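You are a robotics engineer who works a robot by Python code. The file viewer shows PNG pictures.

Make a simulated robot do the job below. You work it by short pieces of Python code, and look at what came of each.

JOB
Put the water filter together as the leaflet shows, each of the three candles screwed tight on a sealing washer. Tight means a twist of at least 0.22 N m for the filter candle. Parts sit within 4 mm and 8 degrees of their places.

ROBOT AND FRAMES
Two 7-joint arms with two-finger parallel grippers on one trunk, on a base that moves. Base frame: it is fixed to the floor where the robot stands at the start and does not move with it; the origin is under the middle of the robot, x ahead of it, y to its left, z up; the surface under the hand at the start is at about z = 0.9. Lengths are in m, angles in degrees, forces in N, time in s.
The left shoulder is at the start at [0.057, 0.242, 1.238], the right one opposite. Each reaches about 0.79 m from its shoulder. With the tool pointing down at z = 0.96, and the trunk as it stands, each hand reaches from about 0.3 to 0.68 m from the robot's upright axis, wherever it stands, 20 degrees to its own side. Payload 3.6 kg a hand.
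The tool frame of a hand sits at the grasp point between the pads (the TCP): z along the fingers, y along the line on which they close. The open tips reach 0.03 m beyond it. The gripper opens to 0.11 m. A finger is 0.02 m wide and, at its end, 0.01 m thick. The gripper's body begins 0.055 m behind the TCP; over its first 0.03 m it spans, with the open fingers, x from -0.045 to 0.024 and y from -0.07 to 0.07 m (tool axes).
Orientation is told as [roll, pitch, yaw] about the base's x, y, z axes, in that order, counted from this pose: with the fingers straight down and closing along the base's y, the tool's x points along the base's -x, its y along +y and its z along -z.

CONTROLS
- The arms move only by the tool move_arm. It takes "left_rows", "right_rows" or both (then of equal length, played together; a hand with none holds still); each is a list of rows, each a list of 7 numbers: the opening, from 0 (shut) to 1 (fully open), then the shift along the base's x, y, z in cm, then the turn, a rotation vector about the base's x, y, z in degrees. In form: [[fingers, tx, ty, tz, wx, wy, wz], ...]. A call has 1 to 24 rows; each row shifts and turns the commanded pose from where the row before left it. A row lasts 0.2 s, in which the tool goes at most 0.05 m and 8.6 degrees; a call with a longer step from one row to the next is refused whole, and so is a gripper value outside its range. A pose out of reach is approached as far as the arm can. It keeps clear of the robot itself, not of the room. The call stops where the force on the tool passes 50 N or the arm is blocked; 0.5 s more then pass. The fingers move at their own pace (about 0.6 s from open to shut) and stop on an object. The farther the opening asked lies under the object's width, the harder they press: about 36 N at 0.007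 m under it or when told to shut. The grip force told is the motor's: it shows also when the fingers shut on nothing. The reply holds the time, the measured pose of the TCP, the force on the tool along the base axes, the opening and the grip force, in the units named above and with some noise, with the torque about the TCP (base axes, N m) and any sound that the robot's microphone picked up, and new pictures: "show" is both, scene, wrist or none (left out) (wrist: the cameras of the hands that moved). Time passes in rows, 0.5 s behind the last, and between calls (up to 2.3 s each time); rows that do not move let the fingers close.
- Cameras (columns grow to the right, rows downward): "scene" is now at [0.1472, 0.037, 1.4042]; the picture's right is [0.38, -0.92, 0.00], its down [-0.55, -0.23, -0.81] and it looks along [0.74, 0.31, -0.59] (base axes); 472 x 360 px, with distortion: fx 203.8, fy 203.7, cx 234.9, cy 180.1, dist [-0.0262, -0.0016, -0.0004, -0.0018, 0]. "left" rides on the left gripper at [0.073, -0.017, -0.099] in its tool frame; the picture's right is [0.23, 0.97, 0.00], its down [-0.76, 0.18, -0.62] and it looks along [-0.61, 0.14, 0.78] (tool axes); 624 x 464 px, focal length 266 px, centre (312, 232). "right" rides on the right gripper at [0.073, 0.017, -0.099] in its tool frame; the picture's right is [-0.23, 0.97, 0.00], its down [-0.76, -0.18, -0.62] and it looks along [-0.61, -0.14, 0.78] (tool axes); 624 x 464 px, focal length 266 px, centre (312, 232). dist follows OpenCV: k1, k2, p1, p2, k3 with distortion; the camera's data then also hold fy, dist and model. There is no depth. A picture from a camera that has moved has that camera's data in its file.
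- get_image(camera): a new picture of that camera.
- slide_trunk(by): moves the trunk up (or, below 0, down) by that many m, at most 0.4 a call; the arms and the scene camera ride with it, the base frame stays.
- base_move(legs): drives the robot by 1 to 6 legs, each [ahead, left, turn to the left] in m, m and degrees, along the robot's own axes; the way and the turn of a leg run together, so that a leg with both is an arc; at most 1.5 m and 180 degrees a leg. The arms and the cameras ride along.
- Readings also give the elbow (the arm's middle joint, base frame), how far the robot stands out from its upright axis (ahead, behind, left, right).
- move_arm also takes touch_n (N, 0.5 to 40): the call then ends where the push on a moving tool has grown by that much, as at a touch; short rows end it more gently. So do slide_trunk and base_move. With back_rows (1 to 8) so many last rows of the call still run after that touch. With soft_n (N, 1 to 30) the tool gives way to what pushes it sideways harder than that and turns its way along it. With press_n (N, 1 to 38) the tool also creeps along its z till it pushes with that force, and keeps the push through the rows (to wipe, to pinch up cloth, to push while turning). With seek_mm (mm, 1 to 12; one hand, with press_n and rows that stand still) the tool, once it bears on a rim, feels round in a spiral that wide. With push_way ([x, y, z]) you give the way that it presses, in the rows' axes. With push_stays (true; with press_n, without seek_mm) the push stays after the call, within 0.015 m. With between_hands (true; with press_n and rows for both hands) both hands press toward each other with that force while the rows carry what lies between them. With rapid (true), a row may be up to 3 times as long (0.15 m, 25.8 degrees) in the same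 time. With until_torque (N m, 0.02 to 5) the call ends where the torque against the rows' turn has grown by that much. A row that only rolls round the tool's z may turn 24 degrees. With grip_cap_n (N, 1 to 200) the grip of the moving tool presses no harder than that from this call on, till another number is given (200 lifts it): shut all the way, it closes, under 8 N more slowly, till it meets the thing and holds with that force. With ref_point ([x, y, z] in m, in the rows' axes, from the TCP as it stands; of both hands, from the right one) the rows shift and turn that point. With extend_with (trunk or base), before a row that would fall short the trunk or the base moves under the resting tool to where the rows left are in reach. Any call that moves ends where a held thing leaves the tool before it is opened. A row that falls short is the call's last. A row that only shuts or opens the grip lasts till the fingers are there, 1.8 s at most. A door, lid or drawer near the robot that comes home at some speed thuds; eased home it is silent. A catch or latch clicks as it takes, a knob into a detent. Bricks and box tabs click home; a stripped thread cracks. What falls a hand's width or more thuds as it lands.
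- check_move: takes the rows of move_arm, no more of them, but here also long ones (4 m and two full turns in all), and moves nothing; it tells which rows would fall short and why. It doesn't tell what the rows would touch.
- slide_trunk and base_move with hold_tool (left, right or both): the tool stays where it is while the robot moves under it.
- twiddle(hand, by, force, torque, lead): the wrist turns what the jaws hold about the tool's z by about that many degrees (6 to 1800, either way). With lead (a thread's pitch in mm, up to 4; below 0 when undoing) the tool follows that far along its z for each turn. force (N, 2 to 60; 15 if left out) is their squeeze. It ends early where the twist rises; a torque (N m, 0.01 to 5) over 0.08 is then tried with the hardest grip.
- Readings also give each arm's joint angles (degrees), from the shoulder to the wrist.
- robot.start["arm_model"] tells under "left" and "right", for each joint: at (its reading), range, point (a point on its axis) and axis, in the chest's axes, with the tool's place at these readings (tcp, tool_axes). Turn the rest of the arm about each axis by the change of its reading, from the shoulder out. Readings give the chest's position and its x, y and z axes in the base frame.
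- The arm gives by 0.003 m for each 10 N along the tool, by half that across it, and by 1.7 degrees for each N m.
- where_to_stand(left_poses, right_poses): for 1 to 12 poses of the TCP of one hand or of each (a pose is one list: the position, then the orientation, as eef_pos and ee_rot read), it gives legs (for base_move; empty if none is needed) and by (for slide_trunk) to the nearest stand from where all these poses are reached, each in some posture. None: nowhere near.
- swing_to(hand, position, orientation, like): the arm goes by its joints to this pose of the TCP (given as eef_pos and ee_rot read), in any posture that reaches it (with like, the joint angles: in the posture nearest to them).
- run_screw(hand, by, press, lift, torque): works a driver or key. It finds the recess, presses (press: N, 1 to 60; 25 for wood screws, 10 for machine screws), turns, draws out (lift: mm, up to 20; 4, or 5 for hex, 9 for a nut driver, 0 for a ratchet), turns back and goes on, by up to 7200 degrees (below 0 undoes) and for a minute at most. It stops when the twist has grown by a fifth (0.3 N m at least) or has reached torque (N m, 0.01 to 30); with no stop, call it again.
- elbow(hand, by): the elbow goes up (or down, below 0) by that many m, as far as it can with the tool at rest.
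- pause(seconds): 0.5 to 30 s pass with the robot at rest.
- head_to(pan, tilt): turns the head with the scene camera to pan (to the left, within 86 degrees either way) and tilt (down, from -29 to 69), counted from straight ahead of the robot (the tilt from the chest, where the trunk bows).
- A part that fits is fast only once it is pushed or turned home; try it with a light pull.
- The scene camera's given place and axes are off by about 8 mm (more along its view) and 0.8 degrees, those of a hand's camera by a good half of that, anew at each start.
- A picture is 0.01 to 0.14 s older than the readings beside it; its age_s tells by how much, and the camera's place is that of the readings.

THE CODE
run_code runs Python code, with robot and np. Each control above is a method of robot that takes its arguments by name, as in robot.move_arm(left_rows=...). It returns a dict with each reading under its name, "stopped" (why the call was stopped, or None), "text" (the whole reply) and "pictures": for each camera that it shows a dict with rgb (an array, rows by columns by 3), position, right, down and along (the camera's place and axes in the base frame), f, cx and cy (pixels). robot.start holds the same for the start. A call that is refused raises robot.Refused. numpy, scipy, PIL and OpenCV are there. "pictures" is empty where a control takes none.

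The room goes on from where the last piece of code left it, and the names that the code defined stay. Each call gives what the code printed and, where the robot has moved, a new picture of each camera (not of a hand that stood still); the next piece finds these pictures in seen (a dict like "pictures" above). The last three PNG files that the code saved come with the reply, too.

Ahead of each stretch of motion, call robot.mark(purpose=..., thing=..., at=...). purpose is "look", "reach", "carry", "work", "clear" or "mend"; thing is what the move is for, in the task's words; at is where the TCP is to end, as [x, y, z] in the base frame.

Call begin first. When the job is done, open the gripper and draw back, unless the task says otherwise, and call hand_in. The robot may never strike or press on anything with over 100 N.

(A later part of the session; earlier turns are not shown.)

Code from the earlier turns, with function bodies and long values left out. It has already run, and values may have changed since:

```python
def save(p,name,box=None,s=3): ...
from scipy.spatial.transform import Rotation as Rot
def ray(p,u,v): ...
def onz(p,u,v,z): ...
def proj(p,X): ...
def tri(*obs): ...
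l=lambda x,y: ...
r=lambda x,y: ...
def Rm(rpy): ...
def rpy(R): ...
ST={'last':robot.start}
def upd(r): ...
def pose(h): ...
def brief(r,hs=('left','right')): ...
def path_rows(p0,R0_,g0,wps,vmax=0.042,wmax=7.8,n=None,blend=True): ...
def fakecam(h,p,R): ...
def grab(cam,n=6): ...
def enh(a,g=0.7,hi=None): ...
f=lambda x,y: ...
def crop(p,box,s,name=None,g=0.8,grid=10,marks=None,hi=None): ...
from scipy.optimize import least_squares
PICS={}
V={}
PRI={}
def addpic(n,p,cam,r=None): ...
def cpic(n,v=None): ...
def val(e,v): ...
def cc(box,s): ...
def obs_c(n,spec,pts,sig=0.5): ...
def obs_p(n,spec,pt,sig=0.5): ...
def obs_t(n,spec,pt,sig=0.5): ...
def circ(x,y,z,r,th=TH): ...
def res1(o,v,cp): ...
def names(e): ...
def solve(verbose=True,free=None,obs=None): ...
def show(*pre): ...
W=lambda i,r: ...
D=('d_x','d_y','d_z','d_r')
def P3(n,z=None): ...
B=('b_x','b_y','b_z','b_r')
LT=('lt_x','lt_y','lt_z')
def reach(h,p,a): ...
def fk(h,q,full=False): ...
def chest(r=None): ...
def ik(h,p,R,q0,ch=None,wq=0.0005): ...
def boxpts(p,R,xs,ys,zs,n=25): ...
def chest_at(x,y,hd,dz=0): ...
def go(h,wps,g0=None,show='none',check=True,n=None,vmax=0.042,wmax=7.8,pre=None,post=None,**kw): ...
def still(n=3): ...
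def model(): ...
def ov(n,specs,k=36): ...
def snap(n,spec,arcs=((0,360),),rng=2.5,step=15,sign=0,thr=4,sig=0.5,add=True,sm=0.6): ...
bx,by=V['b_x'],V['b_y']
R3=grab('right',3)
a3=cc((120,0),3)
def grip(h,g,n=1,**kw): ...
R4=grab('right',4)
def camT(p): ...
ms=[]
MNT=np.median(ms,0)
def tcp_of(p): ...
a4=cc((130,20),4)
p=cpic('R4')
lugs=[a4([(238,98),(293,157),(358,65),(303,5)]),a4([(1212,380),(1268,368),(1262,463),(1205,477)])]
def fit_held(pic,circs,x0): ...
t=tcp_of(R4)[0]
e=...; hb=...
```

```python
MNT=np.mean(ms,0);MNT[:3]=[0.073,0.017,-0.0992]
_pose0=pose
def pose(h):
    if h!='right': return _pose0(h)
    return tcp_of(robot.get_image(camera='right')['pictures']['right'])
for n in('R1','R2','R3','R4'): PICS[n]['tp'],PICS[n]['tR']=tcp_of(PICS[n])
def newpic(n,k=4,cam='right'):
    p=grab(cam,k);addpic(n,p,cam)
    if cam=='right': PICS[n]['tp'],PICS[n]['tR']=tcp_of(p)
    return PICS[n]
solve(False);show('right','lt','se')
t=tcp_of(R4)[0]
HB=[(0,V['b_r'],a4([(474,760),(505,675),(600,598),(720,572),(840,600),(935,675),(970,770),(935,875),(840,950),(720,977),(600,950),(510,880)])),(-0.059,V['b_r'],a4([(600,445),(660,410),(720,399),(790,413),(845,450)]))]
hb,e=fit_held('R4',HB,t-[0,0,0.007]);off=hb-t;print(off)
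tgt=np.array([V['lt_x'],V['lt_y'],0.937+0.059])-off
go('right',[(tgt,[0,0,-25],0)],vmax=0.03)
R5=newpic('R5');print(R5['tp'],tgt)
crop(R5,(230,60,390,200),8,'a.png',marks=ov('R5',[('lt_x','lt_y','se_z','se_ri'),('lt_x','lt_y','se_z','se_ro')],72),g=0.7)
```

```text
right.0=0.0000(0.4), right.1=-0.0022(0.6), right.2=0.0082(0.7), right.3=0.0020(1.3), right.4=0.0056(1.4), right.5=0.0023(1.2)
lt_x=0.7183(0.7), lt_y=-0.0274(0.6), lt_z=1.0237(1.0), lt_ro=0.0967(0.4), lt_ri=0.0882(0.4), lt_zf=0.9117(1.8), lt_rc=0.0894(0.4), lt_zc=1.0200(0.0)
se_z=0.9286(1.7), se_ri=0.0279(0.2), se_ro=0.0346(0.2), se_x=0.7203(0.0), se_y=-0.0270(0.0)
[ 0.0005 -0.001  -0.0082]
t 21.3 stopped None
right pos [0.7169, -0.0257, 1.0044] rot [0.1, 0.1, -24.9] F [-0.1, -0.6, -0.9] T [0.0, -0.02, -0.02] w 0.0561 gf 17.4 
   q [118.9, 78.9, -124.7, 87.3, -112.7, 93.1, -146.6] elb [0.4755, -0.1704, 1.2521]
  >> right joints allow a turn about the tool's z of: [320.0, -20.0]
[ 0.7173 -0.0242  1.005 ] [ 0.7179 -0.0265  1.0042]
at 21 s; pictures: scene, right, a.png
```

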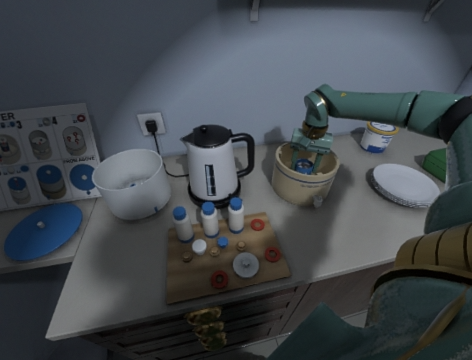

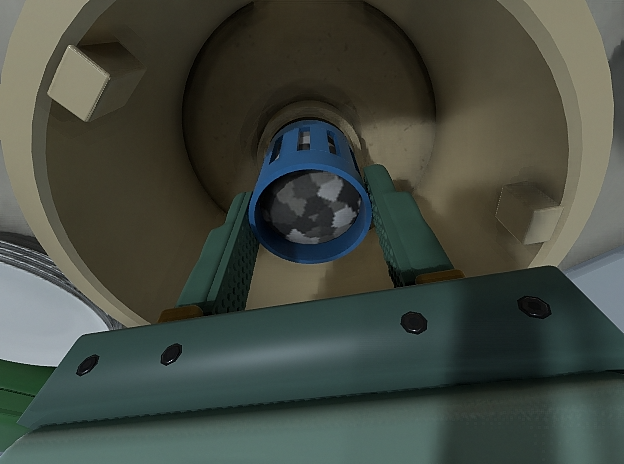

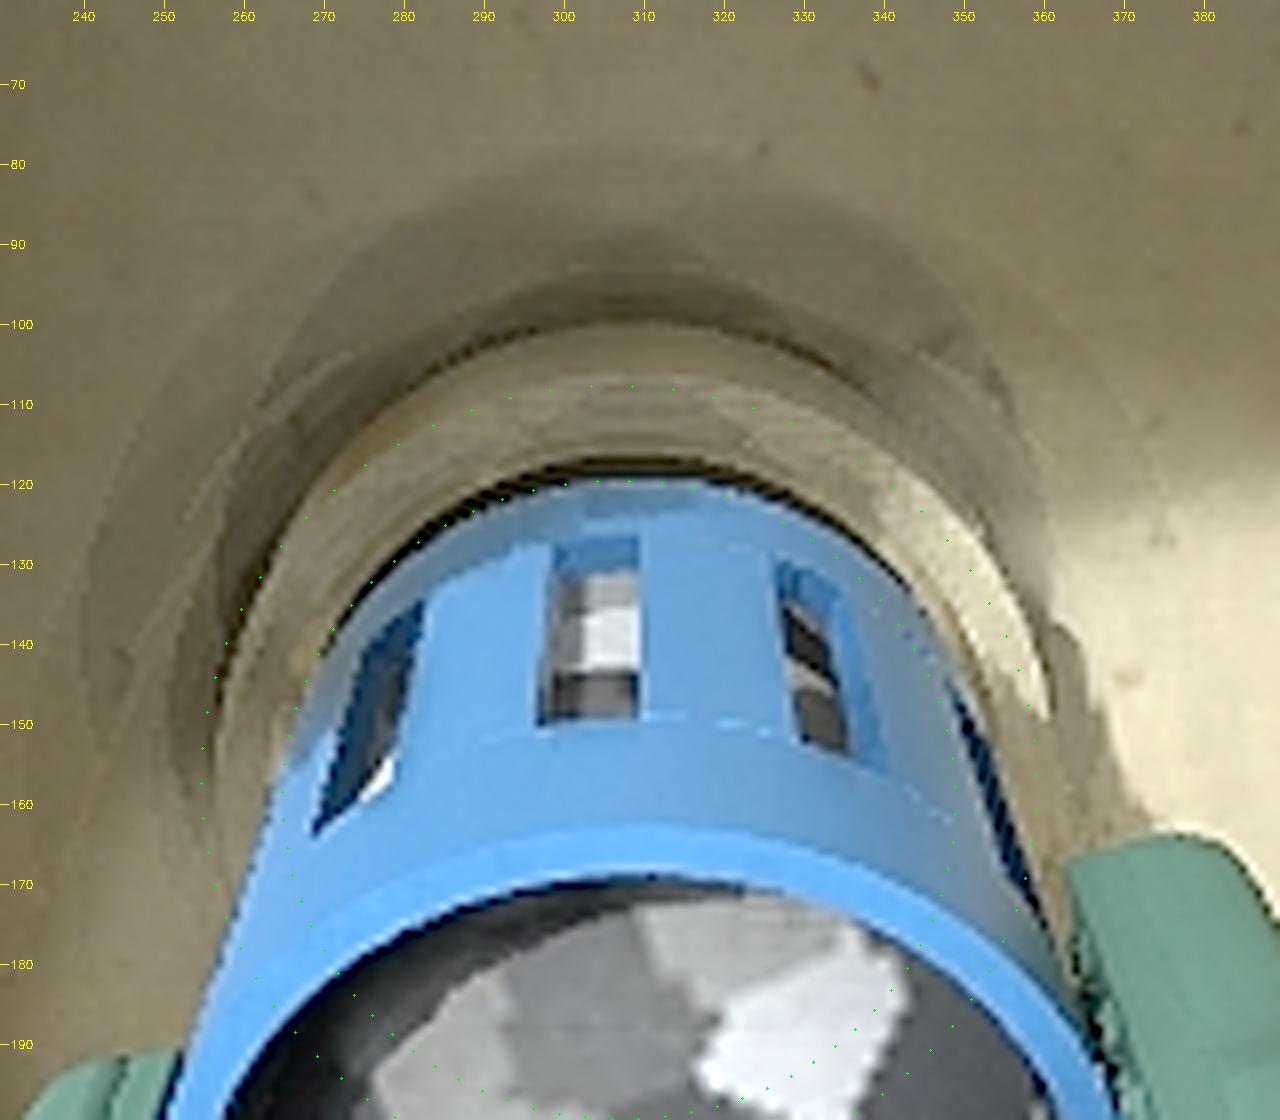

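```python
for k in list(PRI):
    if '.j' in k: PRI[k]=(0,0.0008 if int(k[-1])<3 else 0.0014)
def addpic(n,p,cam,r=None):
    p=dict(p);p['cam']=cam;PICS[n]=p
    for k in range(6):
        V[f'{n}.j{k}']=0.;PRI[f'{n}.j{k}']=(0,0.0008 if k<3 else 0.0014)
# finger observations are rigid with the camera: use the mount only (no per-picture jitter)
_res1=res1
def res1(o,v,cp):
    if o[0]=='t':
        k,n,spec,pts,sig=o;p=cpic(PICS[n],v);return proj(p,p['tp']+p['tR']@np.array([val(e,v) for e in spec]))[0]-pts[0]
    return _res1(o,v,cp)
o_,A_=camT(PICS['L0']);PICS['L0']['tp']=o_-PICS['L0']['tR']@np.array([0.073,-0.017,-0.0992])
a5=cc((230,60),8)
PRI['se_ri']=(0.029,0.0005)
obs_c('R5',('lt_x','lt_y','se_z','se_ro'),a5([(640,372),(480,400),(330,510),(250,640),(215,790),(800,410),(930,505),(1010,620),(1050,720)]))
obs_c('R5',('lt_x','lt_y','lt_zf','se_ro'),a5([(640,320),(480,352),(330,470),(800,362)]))
obs_c('R5',('lt_x','lt_y','se_z','se_ri'),a5([(640,455),(500,480),(380,560),(790,495),(900,575),(975,690)]))
snap('R5',LT+('lt_ro',),rng=4,step=10,sig=1.0,thr=2)
solve();show('right','lt','se','z','tap');print({k:round(V[k],4) for k in V if k.startswith(('R4.j','R5.j'))})
hb,e=fit_held('R5',HB,tgt);print(hb,e,'need',V['lt_x']-hb[0],V['lt_y']-hb[1],'bottom',hb[2]-0.059)
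crop(R5,(0,0,624,340),2.4,'a.png',marks=ov('R5',[LT+('lt_ro',),LT+('lt_rc',),('lt_x','lt_y','se_z','se_ri'),('lt_x','lt_y','se_z','se_ro'),('lt_x','lt_y','lt_zf','lt_ri')],72),g=0.7,grid=20)
```

```text
cost 282.4 n 838
  big L1 ('ut_x', 'ut_y', 'ut_z', 'ut_r') [ 0.4 -2.5 -3.9  1.5  0.2 -1.3 -1.2]
  big R4 ('lt_x', 'lt_y', 'lt_z', 'lt_ro') [ 1.2 -0.   0.3 -1.8 -2.1 -1.1 -0.1  0.8 -0.2  0.1 -0.5 -0.8  0.7]
  big R4 ('lt_x', 'lt_y', 'lt_z', 'lt_rc') [ 0.8 -2.1 -4.   0.9  1.7  2.   1.4  0.3 -1.9 -1.9  1.   2.3  3.2]
  big R5 ('lt_x', 'lt_y', 'lt_z', 'lt_ro') [ 2.8  1.1 -1.5 -0.2 -0.5 -3.1]
right.0=0.0002(0.4), right.1=-0.0021(0.5), right.2=0.0084(0.7), right.3=0.0026(1.6), right.4=0.0051(1.5), right.5=0.0025(1.3)
lt_x=0.7184(0.8), lt_y=-0.0270(0.6), lt_z=1.0235(0.8), lt_ro=0.0966(0.4), lt_ri=0.0882(0.4), lt_zf=0.9115(1.4), lt_rc=0.0893(0.4), lt_zc=1.0200(0.0)
se_z=0.9278(1.2), se_ri=0.0283(0.2), se_ro=0.0343(0.2), se_x=0.7203(0.0), se_y=-0.0270(0.0)
zb=0.9065(1.0), zt=0.9012(1.3)
tap_x=0.6034(2.6), tap_y=-0.0361(1.1), tap_z=0.9598(3.3)
{'R4.j0': 0.0, 'R4.j1': -0.0, 'R4.j2': 0.0006, 'R4.j3': 0.0012, 'R4.j4': -0.0003, 'R4.j5': -0.0003, 'R5.j0': -0.0008, 'R5.j1': 0.0004, 'R5.j2': 0.0007, 'R5.j3': 0.0001, 'R5.j4': 0.0, 'R5.j5': 0.0002}
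[ 0.7178 -0.0257  0.9965] 0.2789211723256626 need 0.000639612149489488 -0.00123475098240073 bottom 0.9374912325564266
at 21 s; pictures: a.png
```

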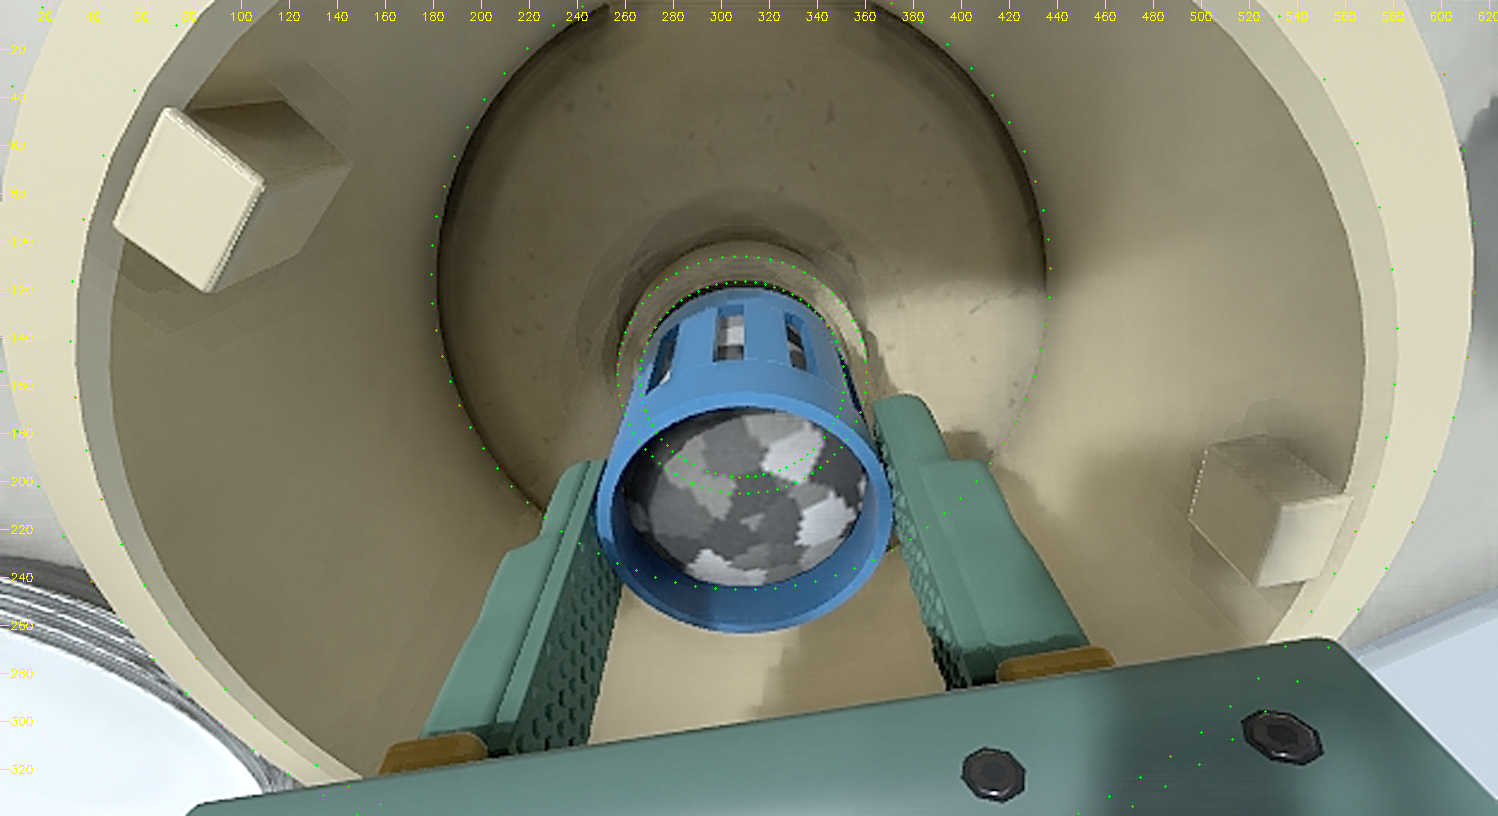

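```python
def tcp_fit(n):
    p=PICS[n];o,A=camT(p);d=np.array([V[f'{n}.j{k}'] for k in range(6)])
    B_=A@Rot.from_rotvec(d[3:]).as_matrix()
    return tcp_of(dict(position=o+A@d[:3],right=B_[:,0],down=B_[:,1],along=B_[:,2]))
CMD={'right':[tcp_fit('R5')[0],Rm([0,0,-25])]}
def pose(h): return (CMD[h][0].copy(),CMD[h][1].copy()) if h in CMD else _pose0(h)
def meas(h='right'):
    r=ST['last'];a=tcp_of(robot.get_image(camera='right')['pictures']['right']);b=np.array(r['right_eef_pos']),Rm(r['right_ee_rot'])
    return (a[0]+b[0])/2,Rot.from_matrix([a[1],b[1]]).mean().as_matrix()
def play(h,rows,**kw):
    rows=[[float(x) for x in r] for r in rows]
    r=upd(robot.move_arm(**{h+'_rows':rows},**kw));ST['g_'+h]=rows[-1][0];brief(r,(h,))
    if h in CMD:
        if r['stopped'] or any(k in kw for k in('press_n','soft_n','seek_mm')): CMD[h]=list(meas())
        else:
            for w in rows: CMD[h][0]=CMD[h][0]+np.array(w[1:4])/100;CMD[h][1]=Rot.from_rotvec(w[4:7],degrees=True).as_matrix()@CMD[h][1]
            m=meas();print('   cmd',CMD[h][0],'meas-cmd mm',((m[0]-CMD[h][0])*1000).round(1),'deg',Rot.from_matrix(m[1]@CMD[h][1].T).as_rotvec(degrees=True).round(2))
    return r
def go(h,wps,g0=None,check=True,n=None,vmax=0.042,wmax=7.8,pre=None,post=None,**kw):
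    p0,R0_=pose(h)
    for w in (pre or []): p0=p0+np.array(w[1:4])/100
    if g0 is None: g0=pre[-1][0] if pre else ST.get('g_'+h,1.0)
    rows=(pre or [])+path_rows(p0,R0_,g0,[(w[0],w[1] if np.ndim(w[1])==2 else Rm(w[1]),w[2]) for w in wps],n=n,vmax=vmax,wmax=wmax)+(post or [])
    if check:
        t=robot.check_move(**{h+'_rows':rows})['text']
        if not t.startswith('every row'): raise RuntimeError(t)
    return play(h,rows,**kw)
def grip(h,g,n=1,**kw): return play(h,[[g,0,0,0,0,0,0]]*n,**kw)
r_=play('right',[[0,0.06,-0.12,-0.3,0,0,0]]+[[0,0,0,-0.4,0,0,0]]*7,touch_n=6)
R6=newpic('R6');hb,e=fit_held('R6',HB,CMD['right'][0]);print(hb,'bottom',hb[2]-0.059)
```

```text
t 23.6 stopped stopped in row 8 (right hand): the force on the tool changed by as much as was asked; the commanded pose now lies on the row's line, as far along as the tool got
right pos [0.7188, -0.0275, 0.978] rot [0.1, 0.0, -24.9] F [1.0, -0.9, -0.3] T [-0.03, -0.07, 0.01] w 0.0561 gf 18.2 
   q [114.3, 78.0, -124.6, 86.0, -110.5, 87.4, -144.7] elb [0.4756, -0.164, 1.2456]
  >> right joints allow a turn about the tool's z of: [320.0, -30.0] | stopped in row 8 (right hand): the force on the tool changed by as much as was asked; the commanded pose now lies on the row's line, as far along as the tool got
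[ 0.7193 -0.0282  0.9689] bottom 0.9098501419001108
at 24 s; pictures: scene, right
```

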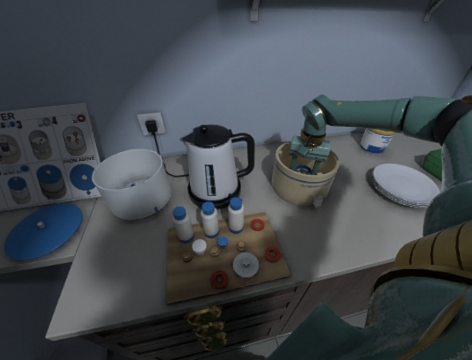

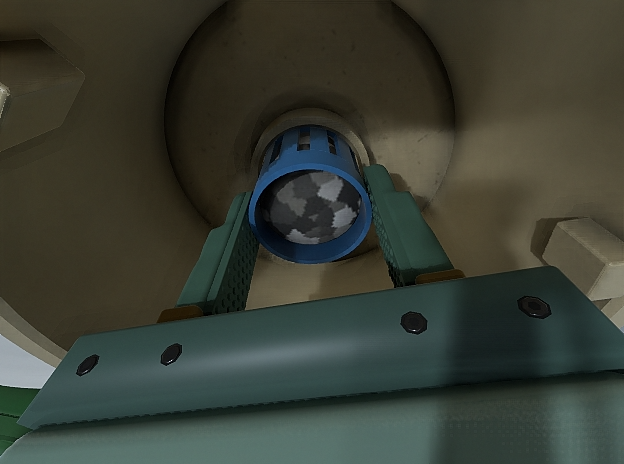

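```python
robot.mark(purpose='clear',thing='stone basket',at=[0.718,-0.027,1.09])
CMD['right'][1]=Rm([0,0,-25])
p0=pose('right')[0]
dx,dy=V['d_x'],V['d_y']
go('right',[([p0[0],p0[1],1.04],[0,0,-25],0.64),([0.70,-0.012,1.095],[0,0,-24],0.6)],pre=[[0.64,0,0,0,0,0,0],[0.64,0,0,0,0,0,0]],vmax=0.04)
R7=newpic('R7')
robot.mark(purpose='reach',thing='basket cover',at=[dx,dy,0.946])
go('right',[([0.56,0.10,1.085],[0,0,-15],0.45),([dx,dy,1.0],[0,0,-5],0.33),([dx,dy,0.965],[0,0,-5],0.33)],vmax=0.04)
R8=newpic('R8')
crop(R7,(230,50,400,200),6,'a.png',marks=ov('R7',[('lt_x','lt_y',0.969,'b_r'),('lt_x','lt_y','se_z','se_ro')],72),g=0.7)
crop(R8,(130,60,480,320),4,'b.png',marks=ov('R8',model()+[('d_x','d_y','d_zk',0.008)]),g=0.7,grid=20)
```

```text
t 26.2 stopped None
right pos [0.6975, -0.0096, 1.0953] rot [-0.1, 0.0, -24.0] F [0.3, 0.9, 0.1] T [-0.03, 0.01, 0.0] w 0.0658 gf 0.0 
   q [129.7, 80.4, -119.4, 93.0, -122.5, 114.6, -152.7] elb [0.4636, -0.1746, 1.2658]
  >> right joints allow a turn about the tool's z of: [330.0, -20.0]
   cmd [ 0.7   -0.012  1.095] meas-cmd mm [-2.3  1.4  0.7] deg [-0.12  0.02 -0.05]
t 29.2 stopped None
right pos [0.4477, 0.2053, 0.9662] rot [-0.3, 0.0, -4.9] F [-0.4, -0.4, 0.1] T [0.0, 0.02, -0.02] w 0.0359 gf 0.0 
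   q [106.4, 52.1, -120.4, 139.5, -127.5, 84.4, -81.8] elb [0.5509, -0.0441, 1.2561]
  >> right joints allow a turn about the tool's z of: [290.0, -100.0]
   cmd [0.4482 0.2033 0.965 ] meas-cmd mm [-1.   1.9  0.9] deg [-0.31 -0.    0.08]
at 29 s; pictures: scene, right, a.png, b.png
```

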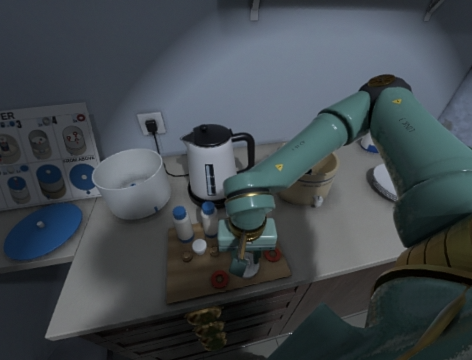

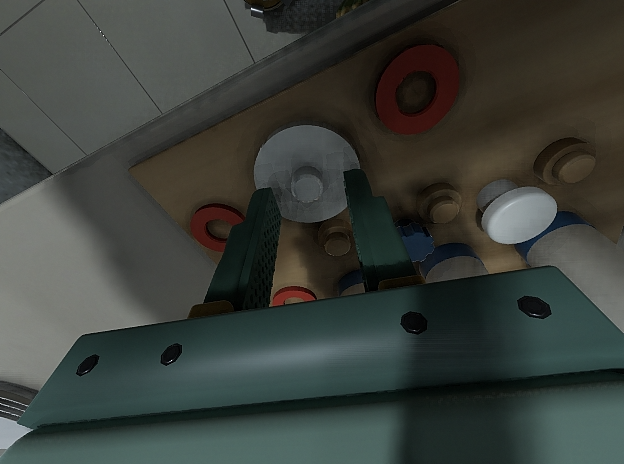

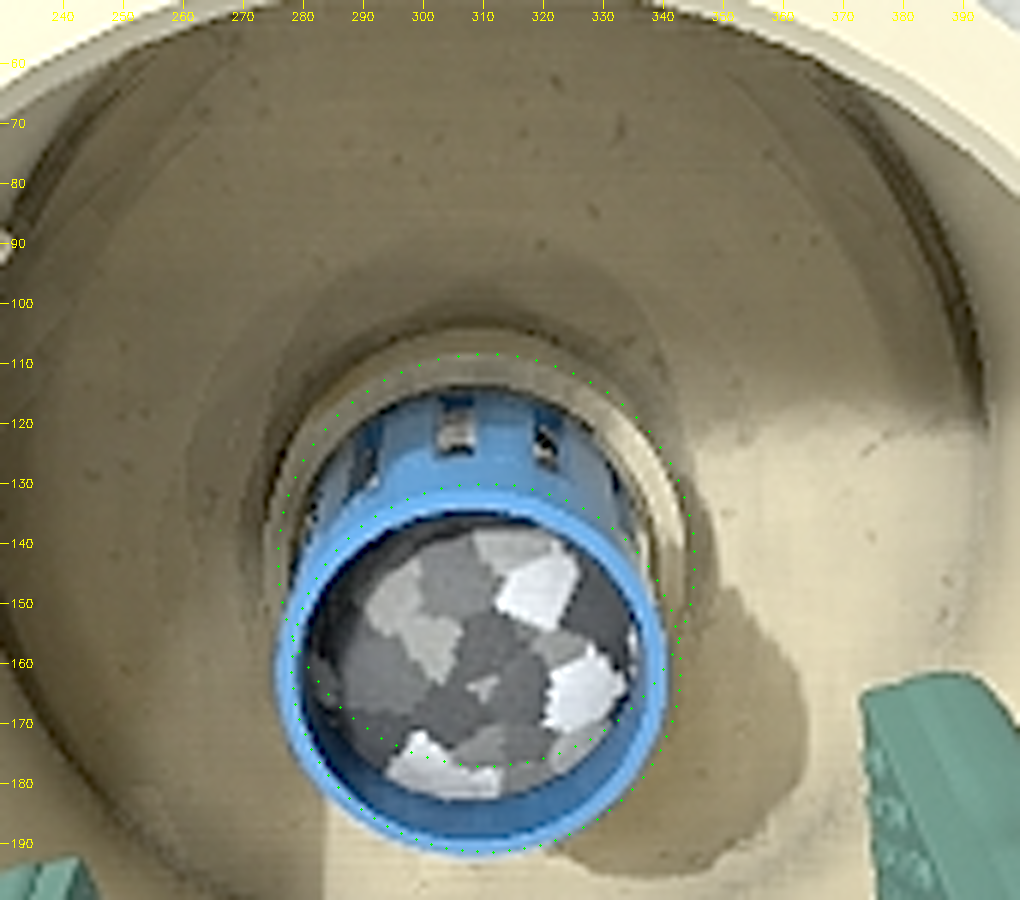

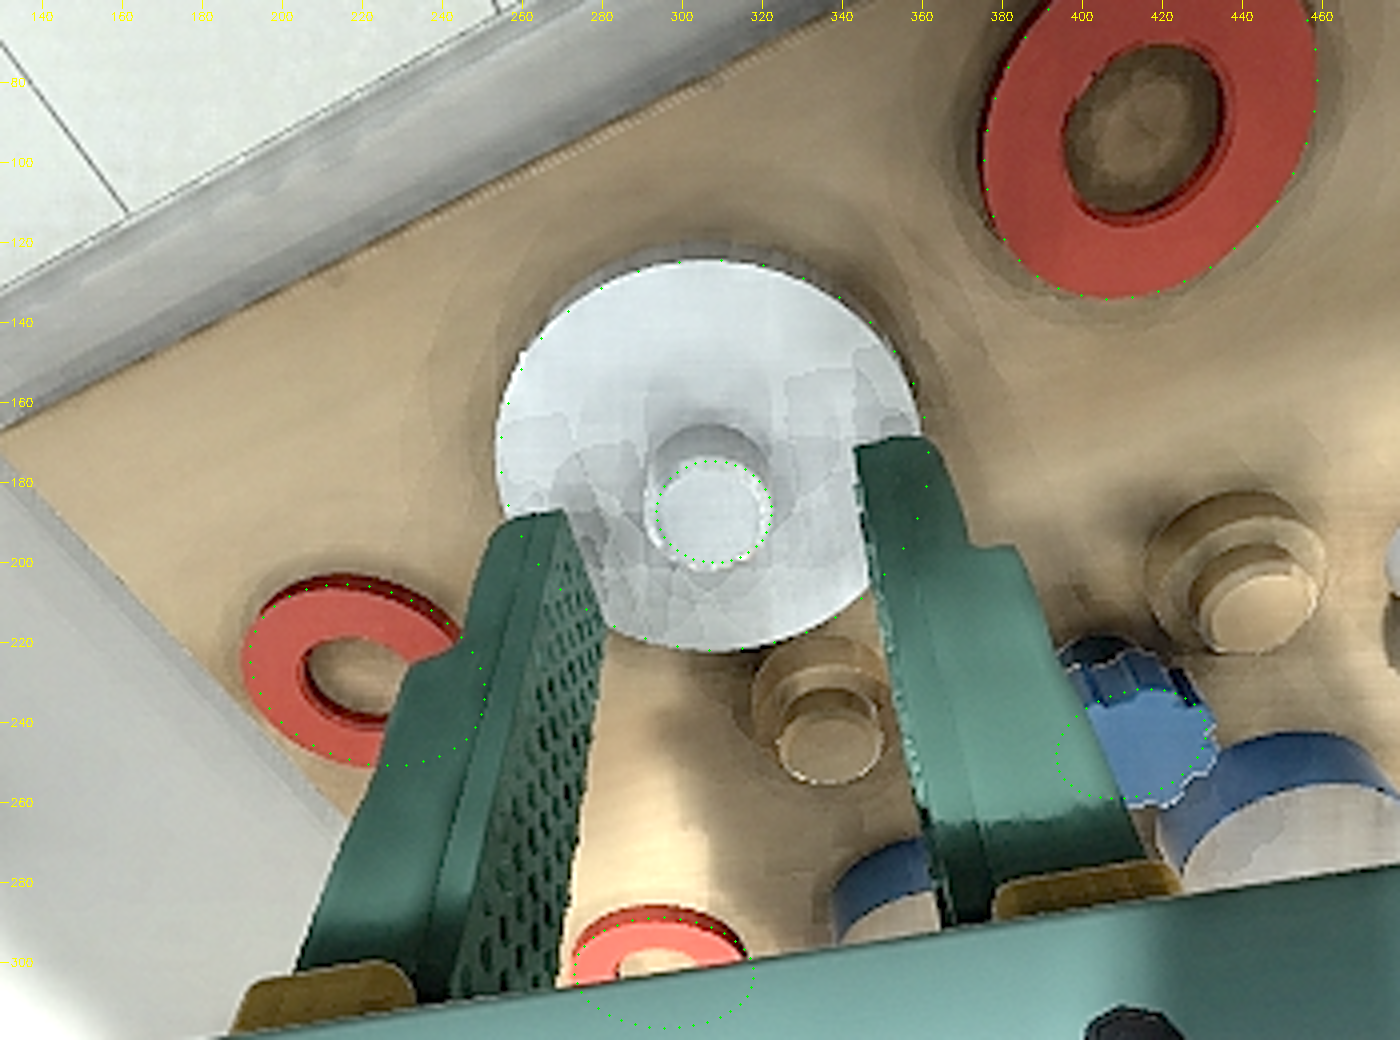

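```python
a8=cc((130,60),4);V.update(d_rk=0.009,e_x=V['lt_x'],e_y=V['lt_y'],e_z=0.969)
snap('R8',D,arcs=((130,250),(-40,40)),rng=2,step=12)
obs_c('R8',('d_x','d_y','d_zk','d_rk'),a8([(645,510),(665,470),(708,455),(755,475),(771,512),(750,555),(708,572),(665,555)]),0.7)
snap('R8',W(2,'w_ro'),arcs=((-70,100),),rng=2,step=20)
obs_c('R8',W(1,'w_ro'),a8([(241,665),(255,715),(300,750),(360,767),(280,600),(345,584)]))
obs_p('R8',P3('q1','zb'),(128.5,170),1.0)
snap('R7',('e_x','e_y','e_z','b_r'),arcs=((-90,100),),rng=3.5);snap('R7',('e_x','e_y','e_z','b_ri'),rng=3,arcs=((100,260),),sign=1)
a7=cc((230,50),6)
obs_c('R7',('lt_x','lt_y','se_z','se_ro'),a7([(262,540),(290,455),(380,375),(480,353),(590,385),(660,460),(686,550)]))
snap('R7',LT+('lt_ro',),rng=3.5,step=12,sig=1.0,thr=3,arcs=((10,290),))
solve();show('right','z','w','d_','e_','lt','se')
t=tcp_fit('R8')[0];print(t,'cmd',CMD['right'][0])
CMD['right'][0]=t
go('right',[([V['d_x'],V['d_y'],V['d_z']+0.0015+V['fz']],[0,0,-5],0.3)],n=2,post=[[0,0,0,0,0,0,0]]*3,grip_cap_n=25)
```

```text
cost 340.4 n 938
  big L1 ('ut_x', 'ut_y', 'ut_z', 'ut_r') [ 0.4 -2.6 -3.9  1.4  0.1 -1.4 -1.2]
  big R4 ('lt_x', 'lt_y', 'lt_z', 'lt_ro') [ 1.2 -0.1  0.1 -1.7 -2.  -0.9  0.1  0.8 -0.3 -0.1 -0.4 -0.7  0.9]
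  big R4 ('lt_x', 'lt_y', 'lt_z', 'lt_rc') [ 0.8 -2.3 -4.2  1.   1.9  2.2  1.6  0.3 -2.1 -2.1  1.   2.4  3.4]
  big R5 ('lt_x', 'lt_y', 'se_z', 'se_ri') [-0.6 -0.7 -0.6 -0.2 -0.7 -2. ]
  big R5 ('lt_x', 'lt_y', 'lt_z', 'lt_ro') [ 3.   0.8 -1.5 -0.1 -0.3 -2.8]
  big R8 ('w1_x', 'w1_y', ('zb', 'w_h'), 'w_ro') [-0.  -1.8 -1.1 -0.1  0.3 -0.7]
  big R7 ('e_x', 'e_y', 'e_z', 'b_r') [ 1.   0.7  0.7  0.9  0.7  1.1 -1.2 -1.1 -0.7 -0.4  0.   0.2 -2. ]
right.0=0.0002(0.4), right.1=-0.0021(0.5), right.2=0.0083(0.7), right.3=0.0023(1.5), right.4=0.0049(1.5), right.5=0.0027(1.2)
zb=0.9067(0.9), zt=0.9012(1.3)
w_h=0.0032(0.4), w_ro=0.0201(0.1), w_ri=0.0099(0.1), w1_x=0.4690(0.7), w1_y=0.1318(0.5), w2_x=0.4223(0.6), w2_y=0.2687(0.5), w3_x=0.5640(0.8), w3_y=0.1523(0.6)
d_x=0.4481(0.6), d_y=0.2030(0.5), d_z=0.9147(0.9), d_r=0.0312(0.1), d_zk=0.9253(1.0), d_rk=0.0089(0.2)
e_x=0.7191(0.8), e_y=-0.0279(0.7), e_z=0.9650(1.6)
lt_x=0.7183(0.7), lt_y=-0.0274(0.5), lt_z=1.0237(0.8), lt_ro=0.0965(0.4), lt_ri=0.0883(0.4), lt_zf=0.9110(1.4), lt_rc=0.0892(0.4), lt_zc=1.0200(0.0)
se_z=0.9270(1.1), se_ri=0.0284(0.2), se_ro=0.0345(0.2), se_x=0.7203(0.0), se_y=-0.0270(0.0)
[0.4473 0.2055 0.9648] cmd [0.4482 0.2033 0.965 ]
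t 31.3 stopped None
right pos [0.4488, 0.2035, 0.9468] rot [0.0, -0.1, -4.9] F [0.6, 1.0, 5.6] T [0.02, 0.0, 0.0] w 0.0166 gf 21.4 
   q [103.6, 52.2, -121.9, 138.5, -130.6, 82.5, -80.9] elb [0.5484, -0.0428, 1.2472]
  >> right joints allow a turn about the tool's z of: [290.0, -100.0]
   cmd [0.4481 0.203  0.9458] meas-cmd mm [0.2 0.1 1.3] deg [-0.09 -0.04  0.03]
at 31 s; pictures: scene, right
```

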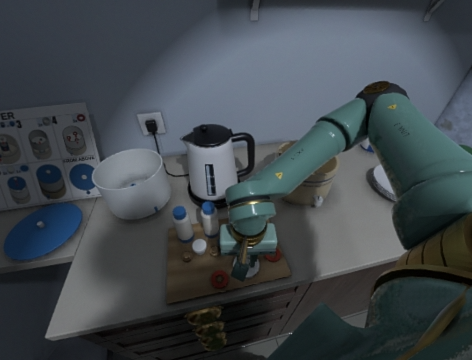

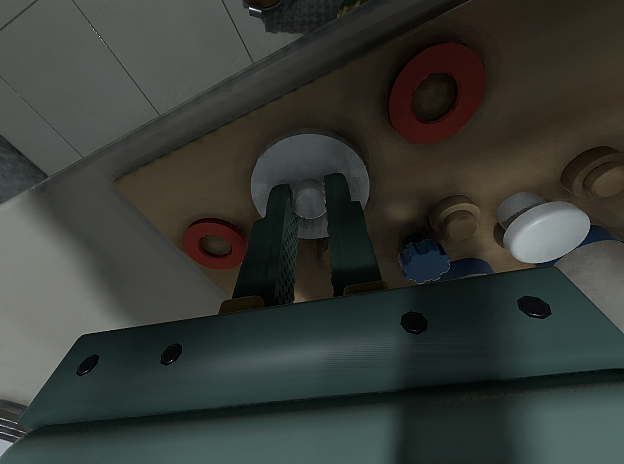

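```python
ex,ey=(V['e_x']+V['lt_x'])/2,(V['e_y']+V['lt_y'])/2
robot.mark(purpose='carry',thing='basket cover',at=[ex,ey,1.003])
go('right',[([0.448,0.203,0.99],[0,0,-5],0),([0.53,0.11,1.085],[0,0,-14],0),([ex-0.01,ey+0.008,1.095],[0,0,-25],0),([ex,ey,1.07],[0,0,-25],0),([ex,ey,1.022],[0,0,-25],0)],vmax=0.038)
R9=newpic('R9')
crop(R9,(220,70,400,260),6,'a.png',marks=ov('R9',[('e_x','e_y',0.969,'b_r'),('lt_x','lt_y','se_z','se_ro')],72),g=0.7)
```

```text
t 34.7 stopped None
right pos [0.7187, -0.0282, 1.0236] rot [0.0, 0.1, -25.0] F [0.2, 1.1, -0.2] T [-0.01, 0.02, 0.0] w 0.0166 gf 21.4 
   q [117.3, 79.6, -119.6, 87.0, -115.6, 98.0, -149.0] elb [0.4682, -0.173, 1.2525]
  >> right joints allow a turn about the tool's z of: [320.0, -20.0]
   cmd [ 0.7187 -0.0277  1.022 ] meas-cmd mm [ 0.4 -0.2  1.8] deg [ 0.06  0.06 -0.01]
at 35 s; pictures: scene, right, a.png
```

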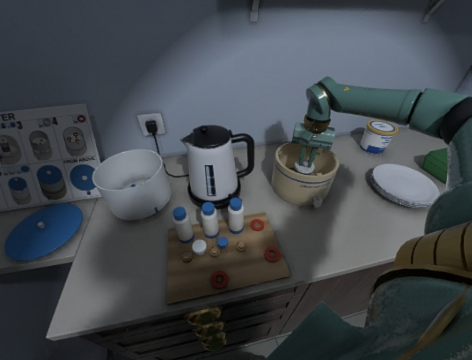

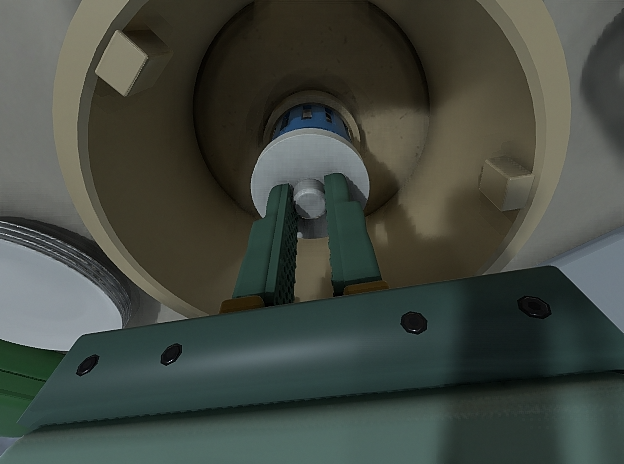

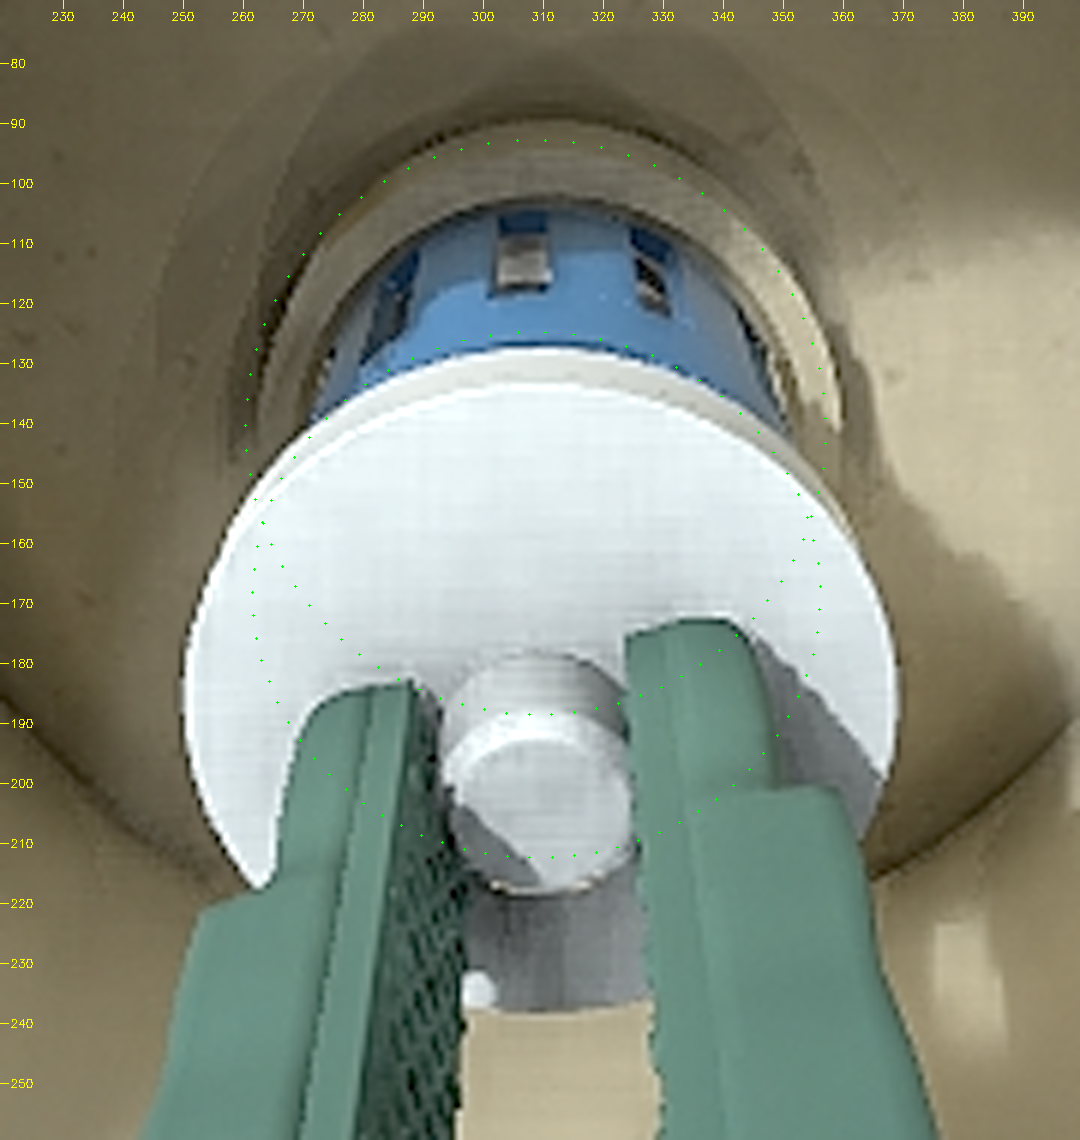

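```python
a9=cc((220,70),6)
obs_c('R9',('lt_x','lt_y','lt_zf','se_ro'),a9([(545,117),(420,145),(330,215),(670,142),(760,200)]))
obs_c('R9',('lt_x','lt_y','se_z','se_ro'),a9([(258,410),(275,330),(825,340),(840,420)]))
obs_c('R9',('lt_x','lt_y','se_z','se_ri'),a9([(545,193),(430,220),(340,305),(660,218),(750,290)]))
snap('R9',LT+('lt_ro',),rng=4,step=10,sig=1.0,thr=3,arcs=((-60,100),(150,300)))
solve(False);show('lt','se','e_')
HC=[(0,V['d_r'],a9([(184,700),(205,585),(280,480),(400,408),(545,381),(690,410),(810,490),(880,600),(899,700),(880,810),(205,810),(255,885),(480,1008),(560,1012),(640,1002)]))]
t=tcp_fit('R9')[0]
hc,e=fit_held('R9',HC,t-[0,0,0.031]);print(t,hc,hc-t,e)
d=np.array([V['lt_x']-hc[0],V['lt_y']-hc[1]]);print(d)
assert np.linalg.norm(d)<0.004
r_=play('right',[[0,d[0]*100,d[1]*100,-0.4,0,0,0]]+[[0,0,0,-0.35,0,0,0]]*7,touch_n=8)
R10=newpic('R10');hc,e=fit_held('R10',HC,t-[0,0,0.05]);print(hc)
crop(R10,(220,70,400,260),6,'a.png',marks=ov('R10',[('lt_x','lt_y',0.969,'b_r'),('lt_x','lt_y','se_z','se_ro')],72),g=0.7)
```

```text
lt_x=0.7185(0.7), lt_y=-0.0271(0.6), lt_z=1.0236(0.9), lt_ro=0.0965(0.4), lt_ri=0.0881(0.4), lt_zf=0.9123(1.4), lt_rc=0.0893(0.4), lt_zc=1.0200(0.0)
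se_z=0.9269(1.3), se_ri=0.0285(0.2), se_ro=0.0345(0.2), se_x=0.7203(0.0), se_y=-0.0270(0.0)
e_x=0.7193(0.8), e_y=-0.0275(0.7), e_z=0.9652(1.7)
[ 0.7194 -0.0287  1.0237] [ 0.7191 -0.0286  0.9923] [-0.0003  0.0001 -0.0315] 0.22391549144738837
[-0.0006  0.0015]
t 36.7 stopped stopped in row 7 (right hand): the force on the tool changed by as much as was asked; the commanded pose now lies on the row's line, as far along as the tool got
right pos [0.7194, -0.0271, 1.0052] rot [0.1, 0.0, -25.0] F [0.3, -2.7, 0.9] T [-0.04, -0.03, -0.04] w 0.0166 gf 21.5 
   q [114.1, 79.0, -119.4, 86.5, -114.0, 94.0, -147.2] elb [0.4725, -0.165, 1.2492]
  >> right joints allow a turn about the tool's z of: [320.0, -20.0] | heard: snap | stopped in row 7 (right hand): the force on the tool changed by as much as was asked; the commanded pose now lies on the row's line, as far along as the tool got
[ 0.7196 -0.0265  0.9733]
at 37 s; pictures: scene, right, a.png
```

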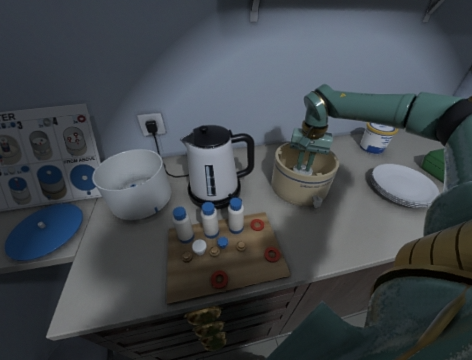

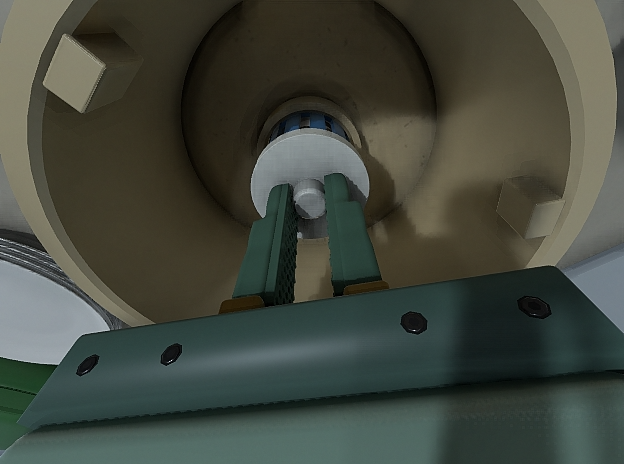

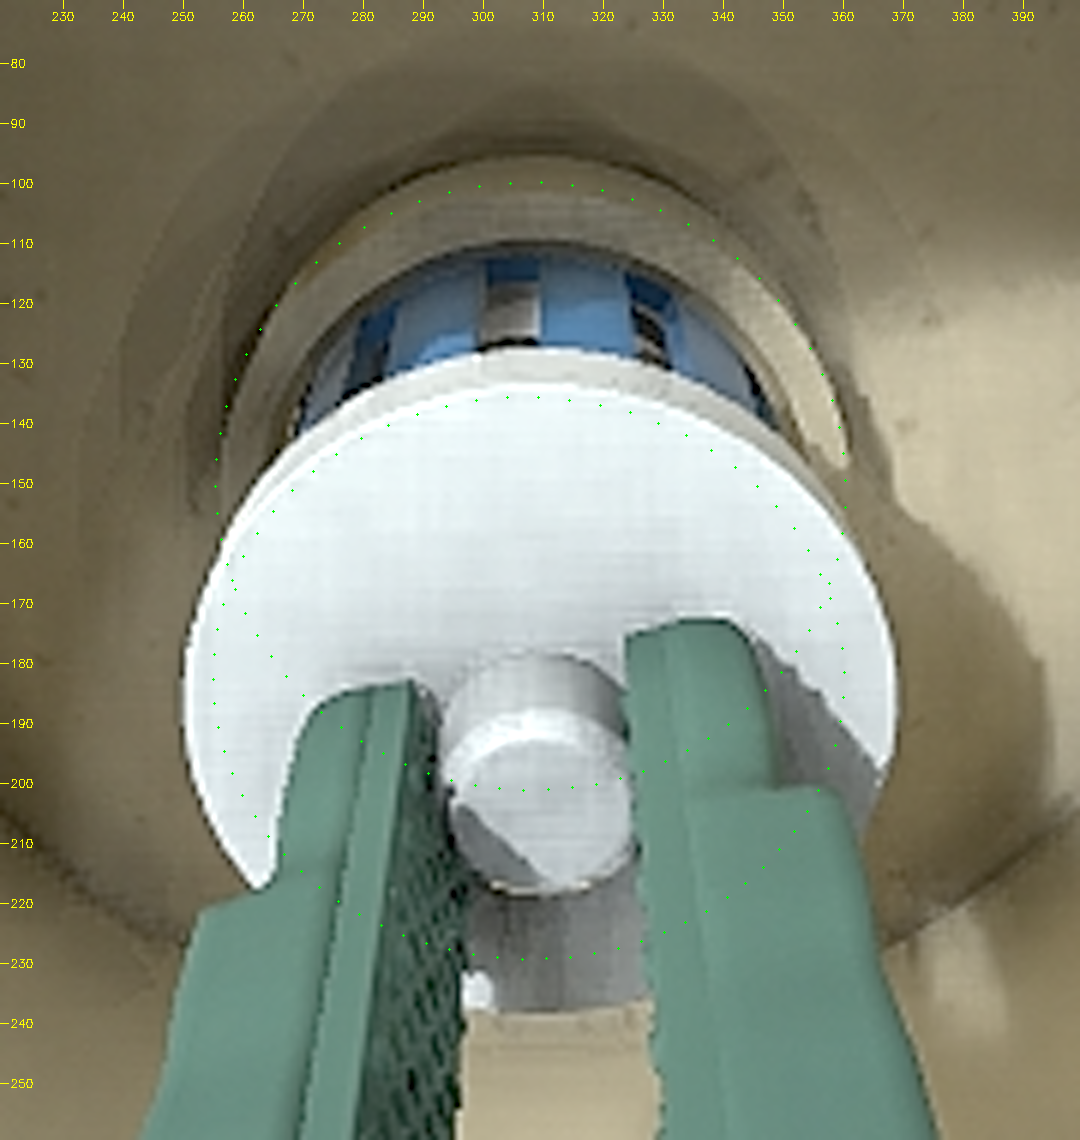

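```python
robot.mark(purpose='clear',thing='basket cover',at=[0.719,-0.027,1.09])
CMD['right'][1]=Rm([0,0,-25]);p0=pose('right')[0]
go('right',[([p0[0],p0[1],1.06],[0,0,-25],0.33),([0.68,-0.015,1.095],[0,-2,-22],0.33),([0.60,0.015,1.08],[0,-5,-16],0.33)],pre=[[0.3,0,0,0,0,0,0],[0.3,0,0,0,0,0,0]],vmax=0.04)
R11=newpic('R11')
robot.mark(purpose='reach',thing='tap knob',at=[0.503,0.256,0.944])
Rk=Rm([0,-15,-8])
def tcp_for_tip(tip,R,fz=0.0305): return np.array(tip)-R[:,2]*fz
tipk=np.array([V['k_x']+0.0017,V['k_y'],0.9145]);pk=tcp_for_tip(tipk,Rk);print(pk)
go('right',[([0.50,0.17,1.07],[0,-12,-10],0.35),(pk+[-0.018,-0.01,0.075],Rk,0.35),(pk+[-0.004,0,0.03],Rk,0.35)],vmax=0.038)
R12=newpic('R12')
crop(R11,(130,40,400,260),5,'a.png',marks=ov('R11',[('tap_x','tap_y','tap_z',0.003),LT+('lt_ro',)],36),g=0.7)
crop(R12,(180,60,440,290),5,'b.png',marks=ov('R12',model()+[('k_x','k_y','zb','k_r')],36),g=0.6)
```

```text
t 39.2 stopped None
right pos [0.5986, 0.0146, 1.0811] rot [-0.1, -5.1, -16.2] F [-0.1, -0.5, -0.4] T [-0.02, -0.04, 0.03] w 0.0368 gf 0.1 
   q [126.0, 93.1, -112.4, 123.6, -132.1, 118.3, -143.5] elb [0.4184, -0.2159, 1.2327]
  >> right joints allow a turn about the tool's z of: [320.0, -20.0]
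   cmd [0.6   0.015 1.08 ] meas-cmd mm [-1.2  0.2  1. ] deg [-0.17 -0.06 -0.22]
[0.5038 0.2559 0.944 ]
t 41.7 stopped None
right pos [0.4977, 0.2562, 0.9748] rot [-0.2, -15.2, -8.0] F [-0.1, -0.4, 0.9] T [-0.01, -0.01, 0.01] w 0.0377 gf 0.0 
   q [103.0, 40.9, -115.6, 130.7, -141.0, 96.5, -78.1] elb [0.5588, 0.0131, 1.2603]
  >> right joints allow a turn about the tool's z of: [270.0, -110.0]
   cmd [0.4998 0.2559 0.974 ] meas-cmd mm [-2.5 -0.3  0.4] deg [-0.22 -0.14 -0.12]
at 42 s; pictures: scene, right, a.png, b.png
```

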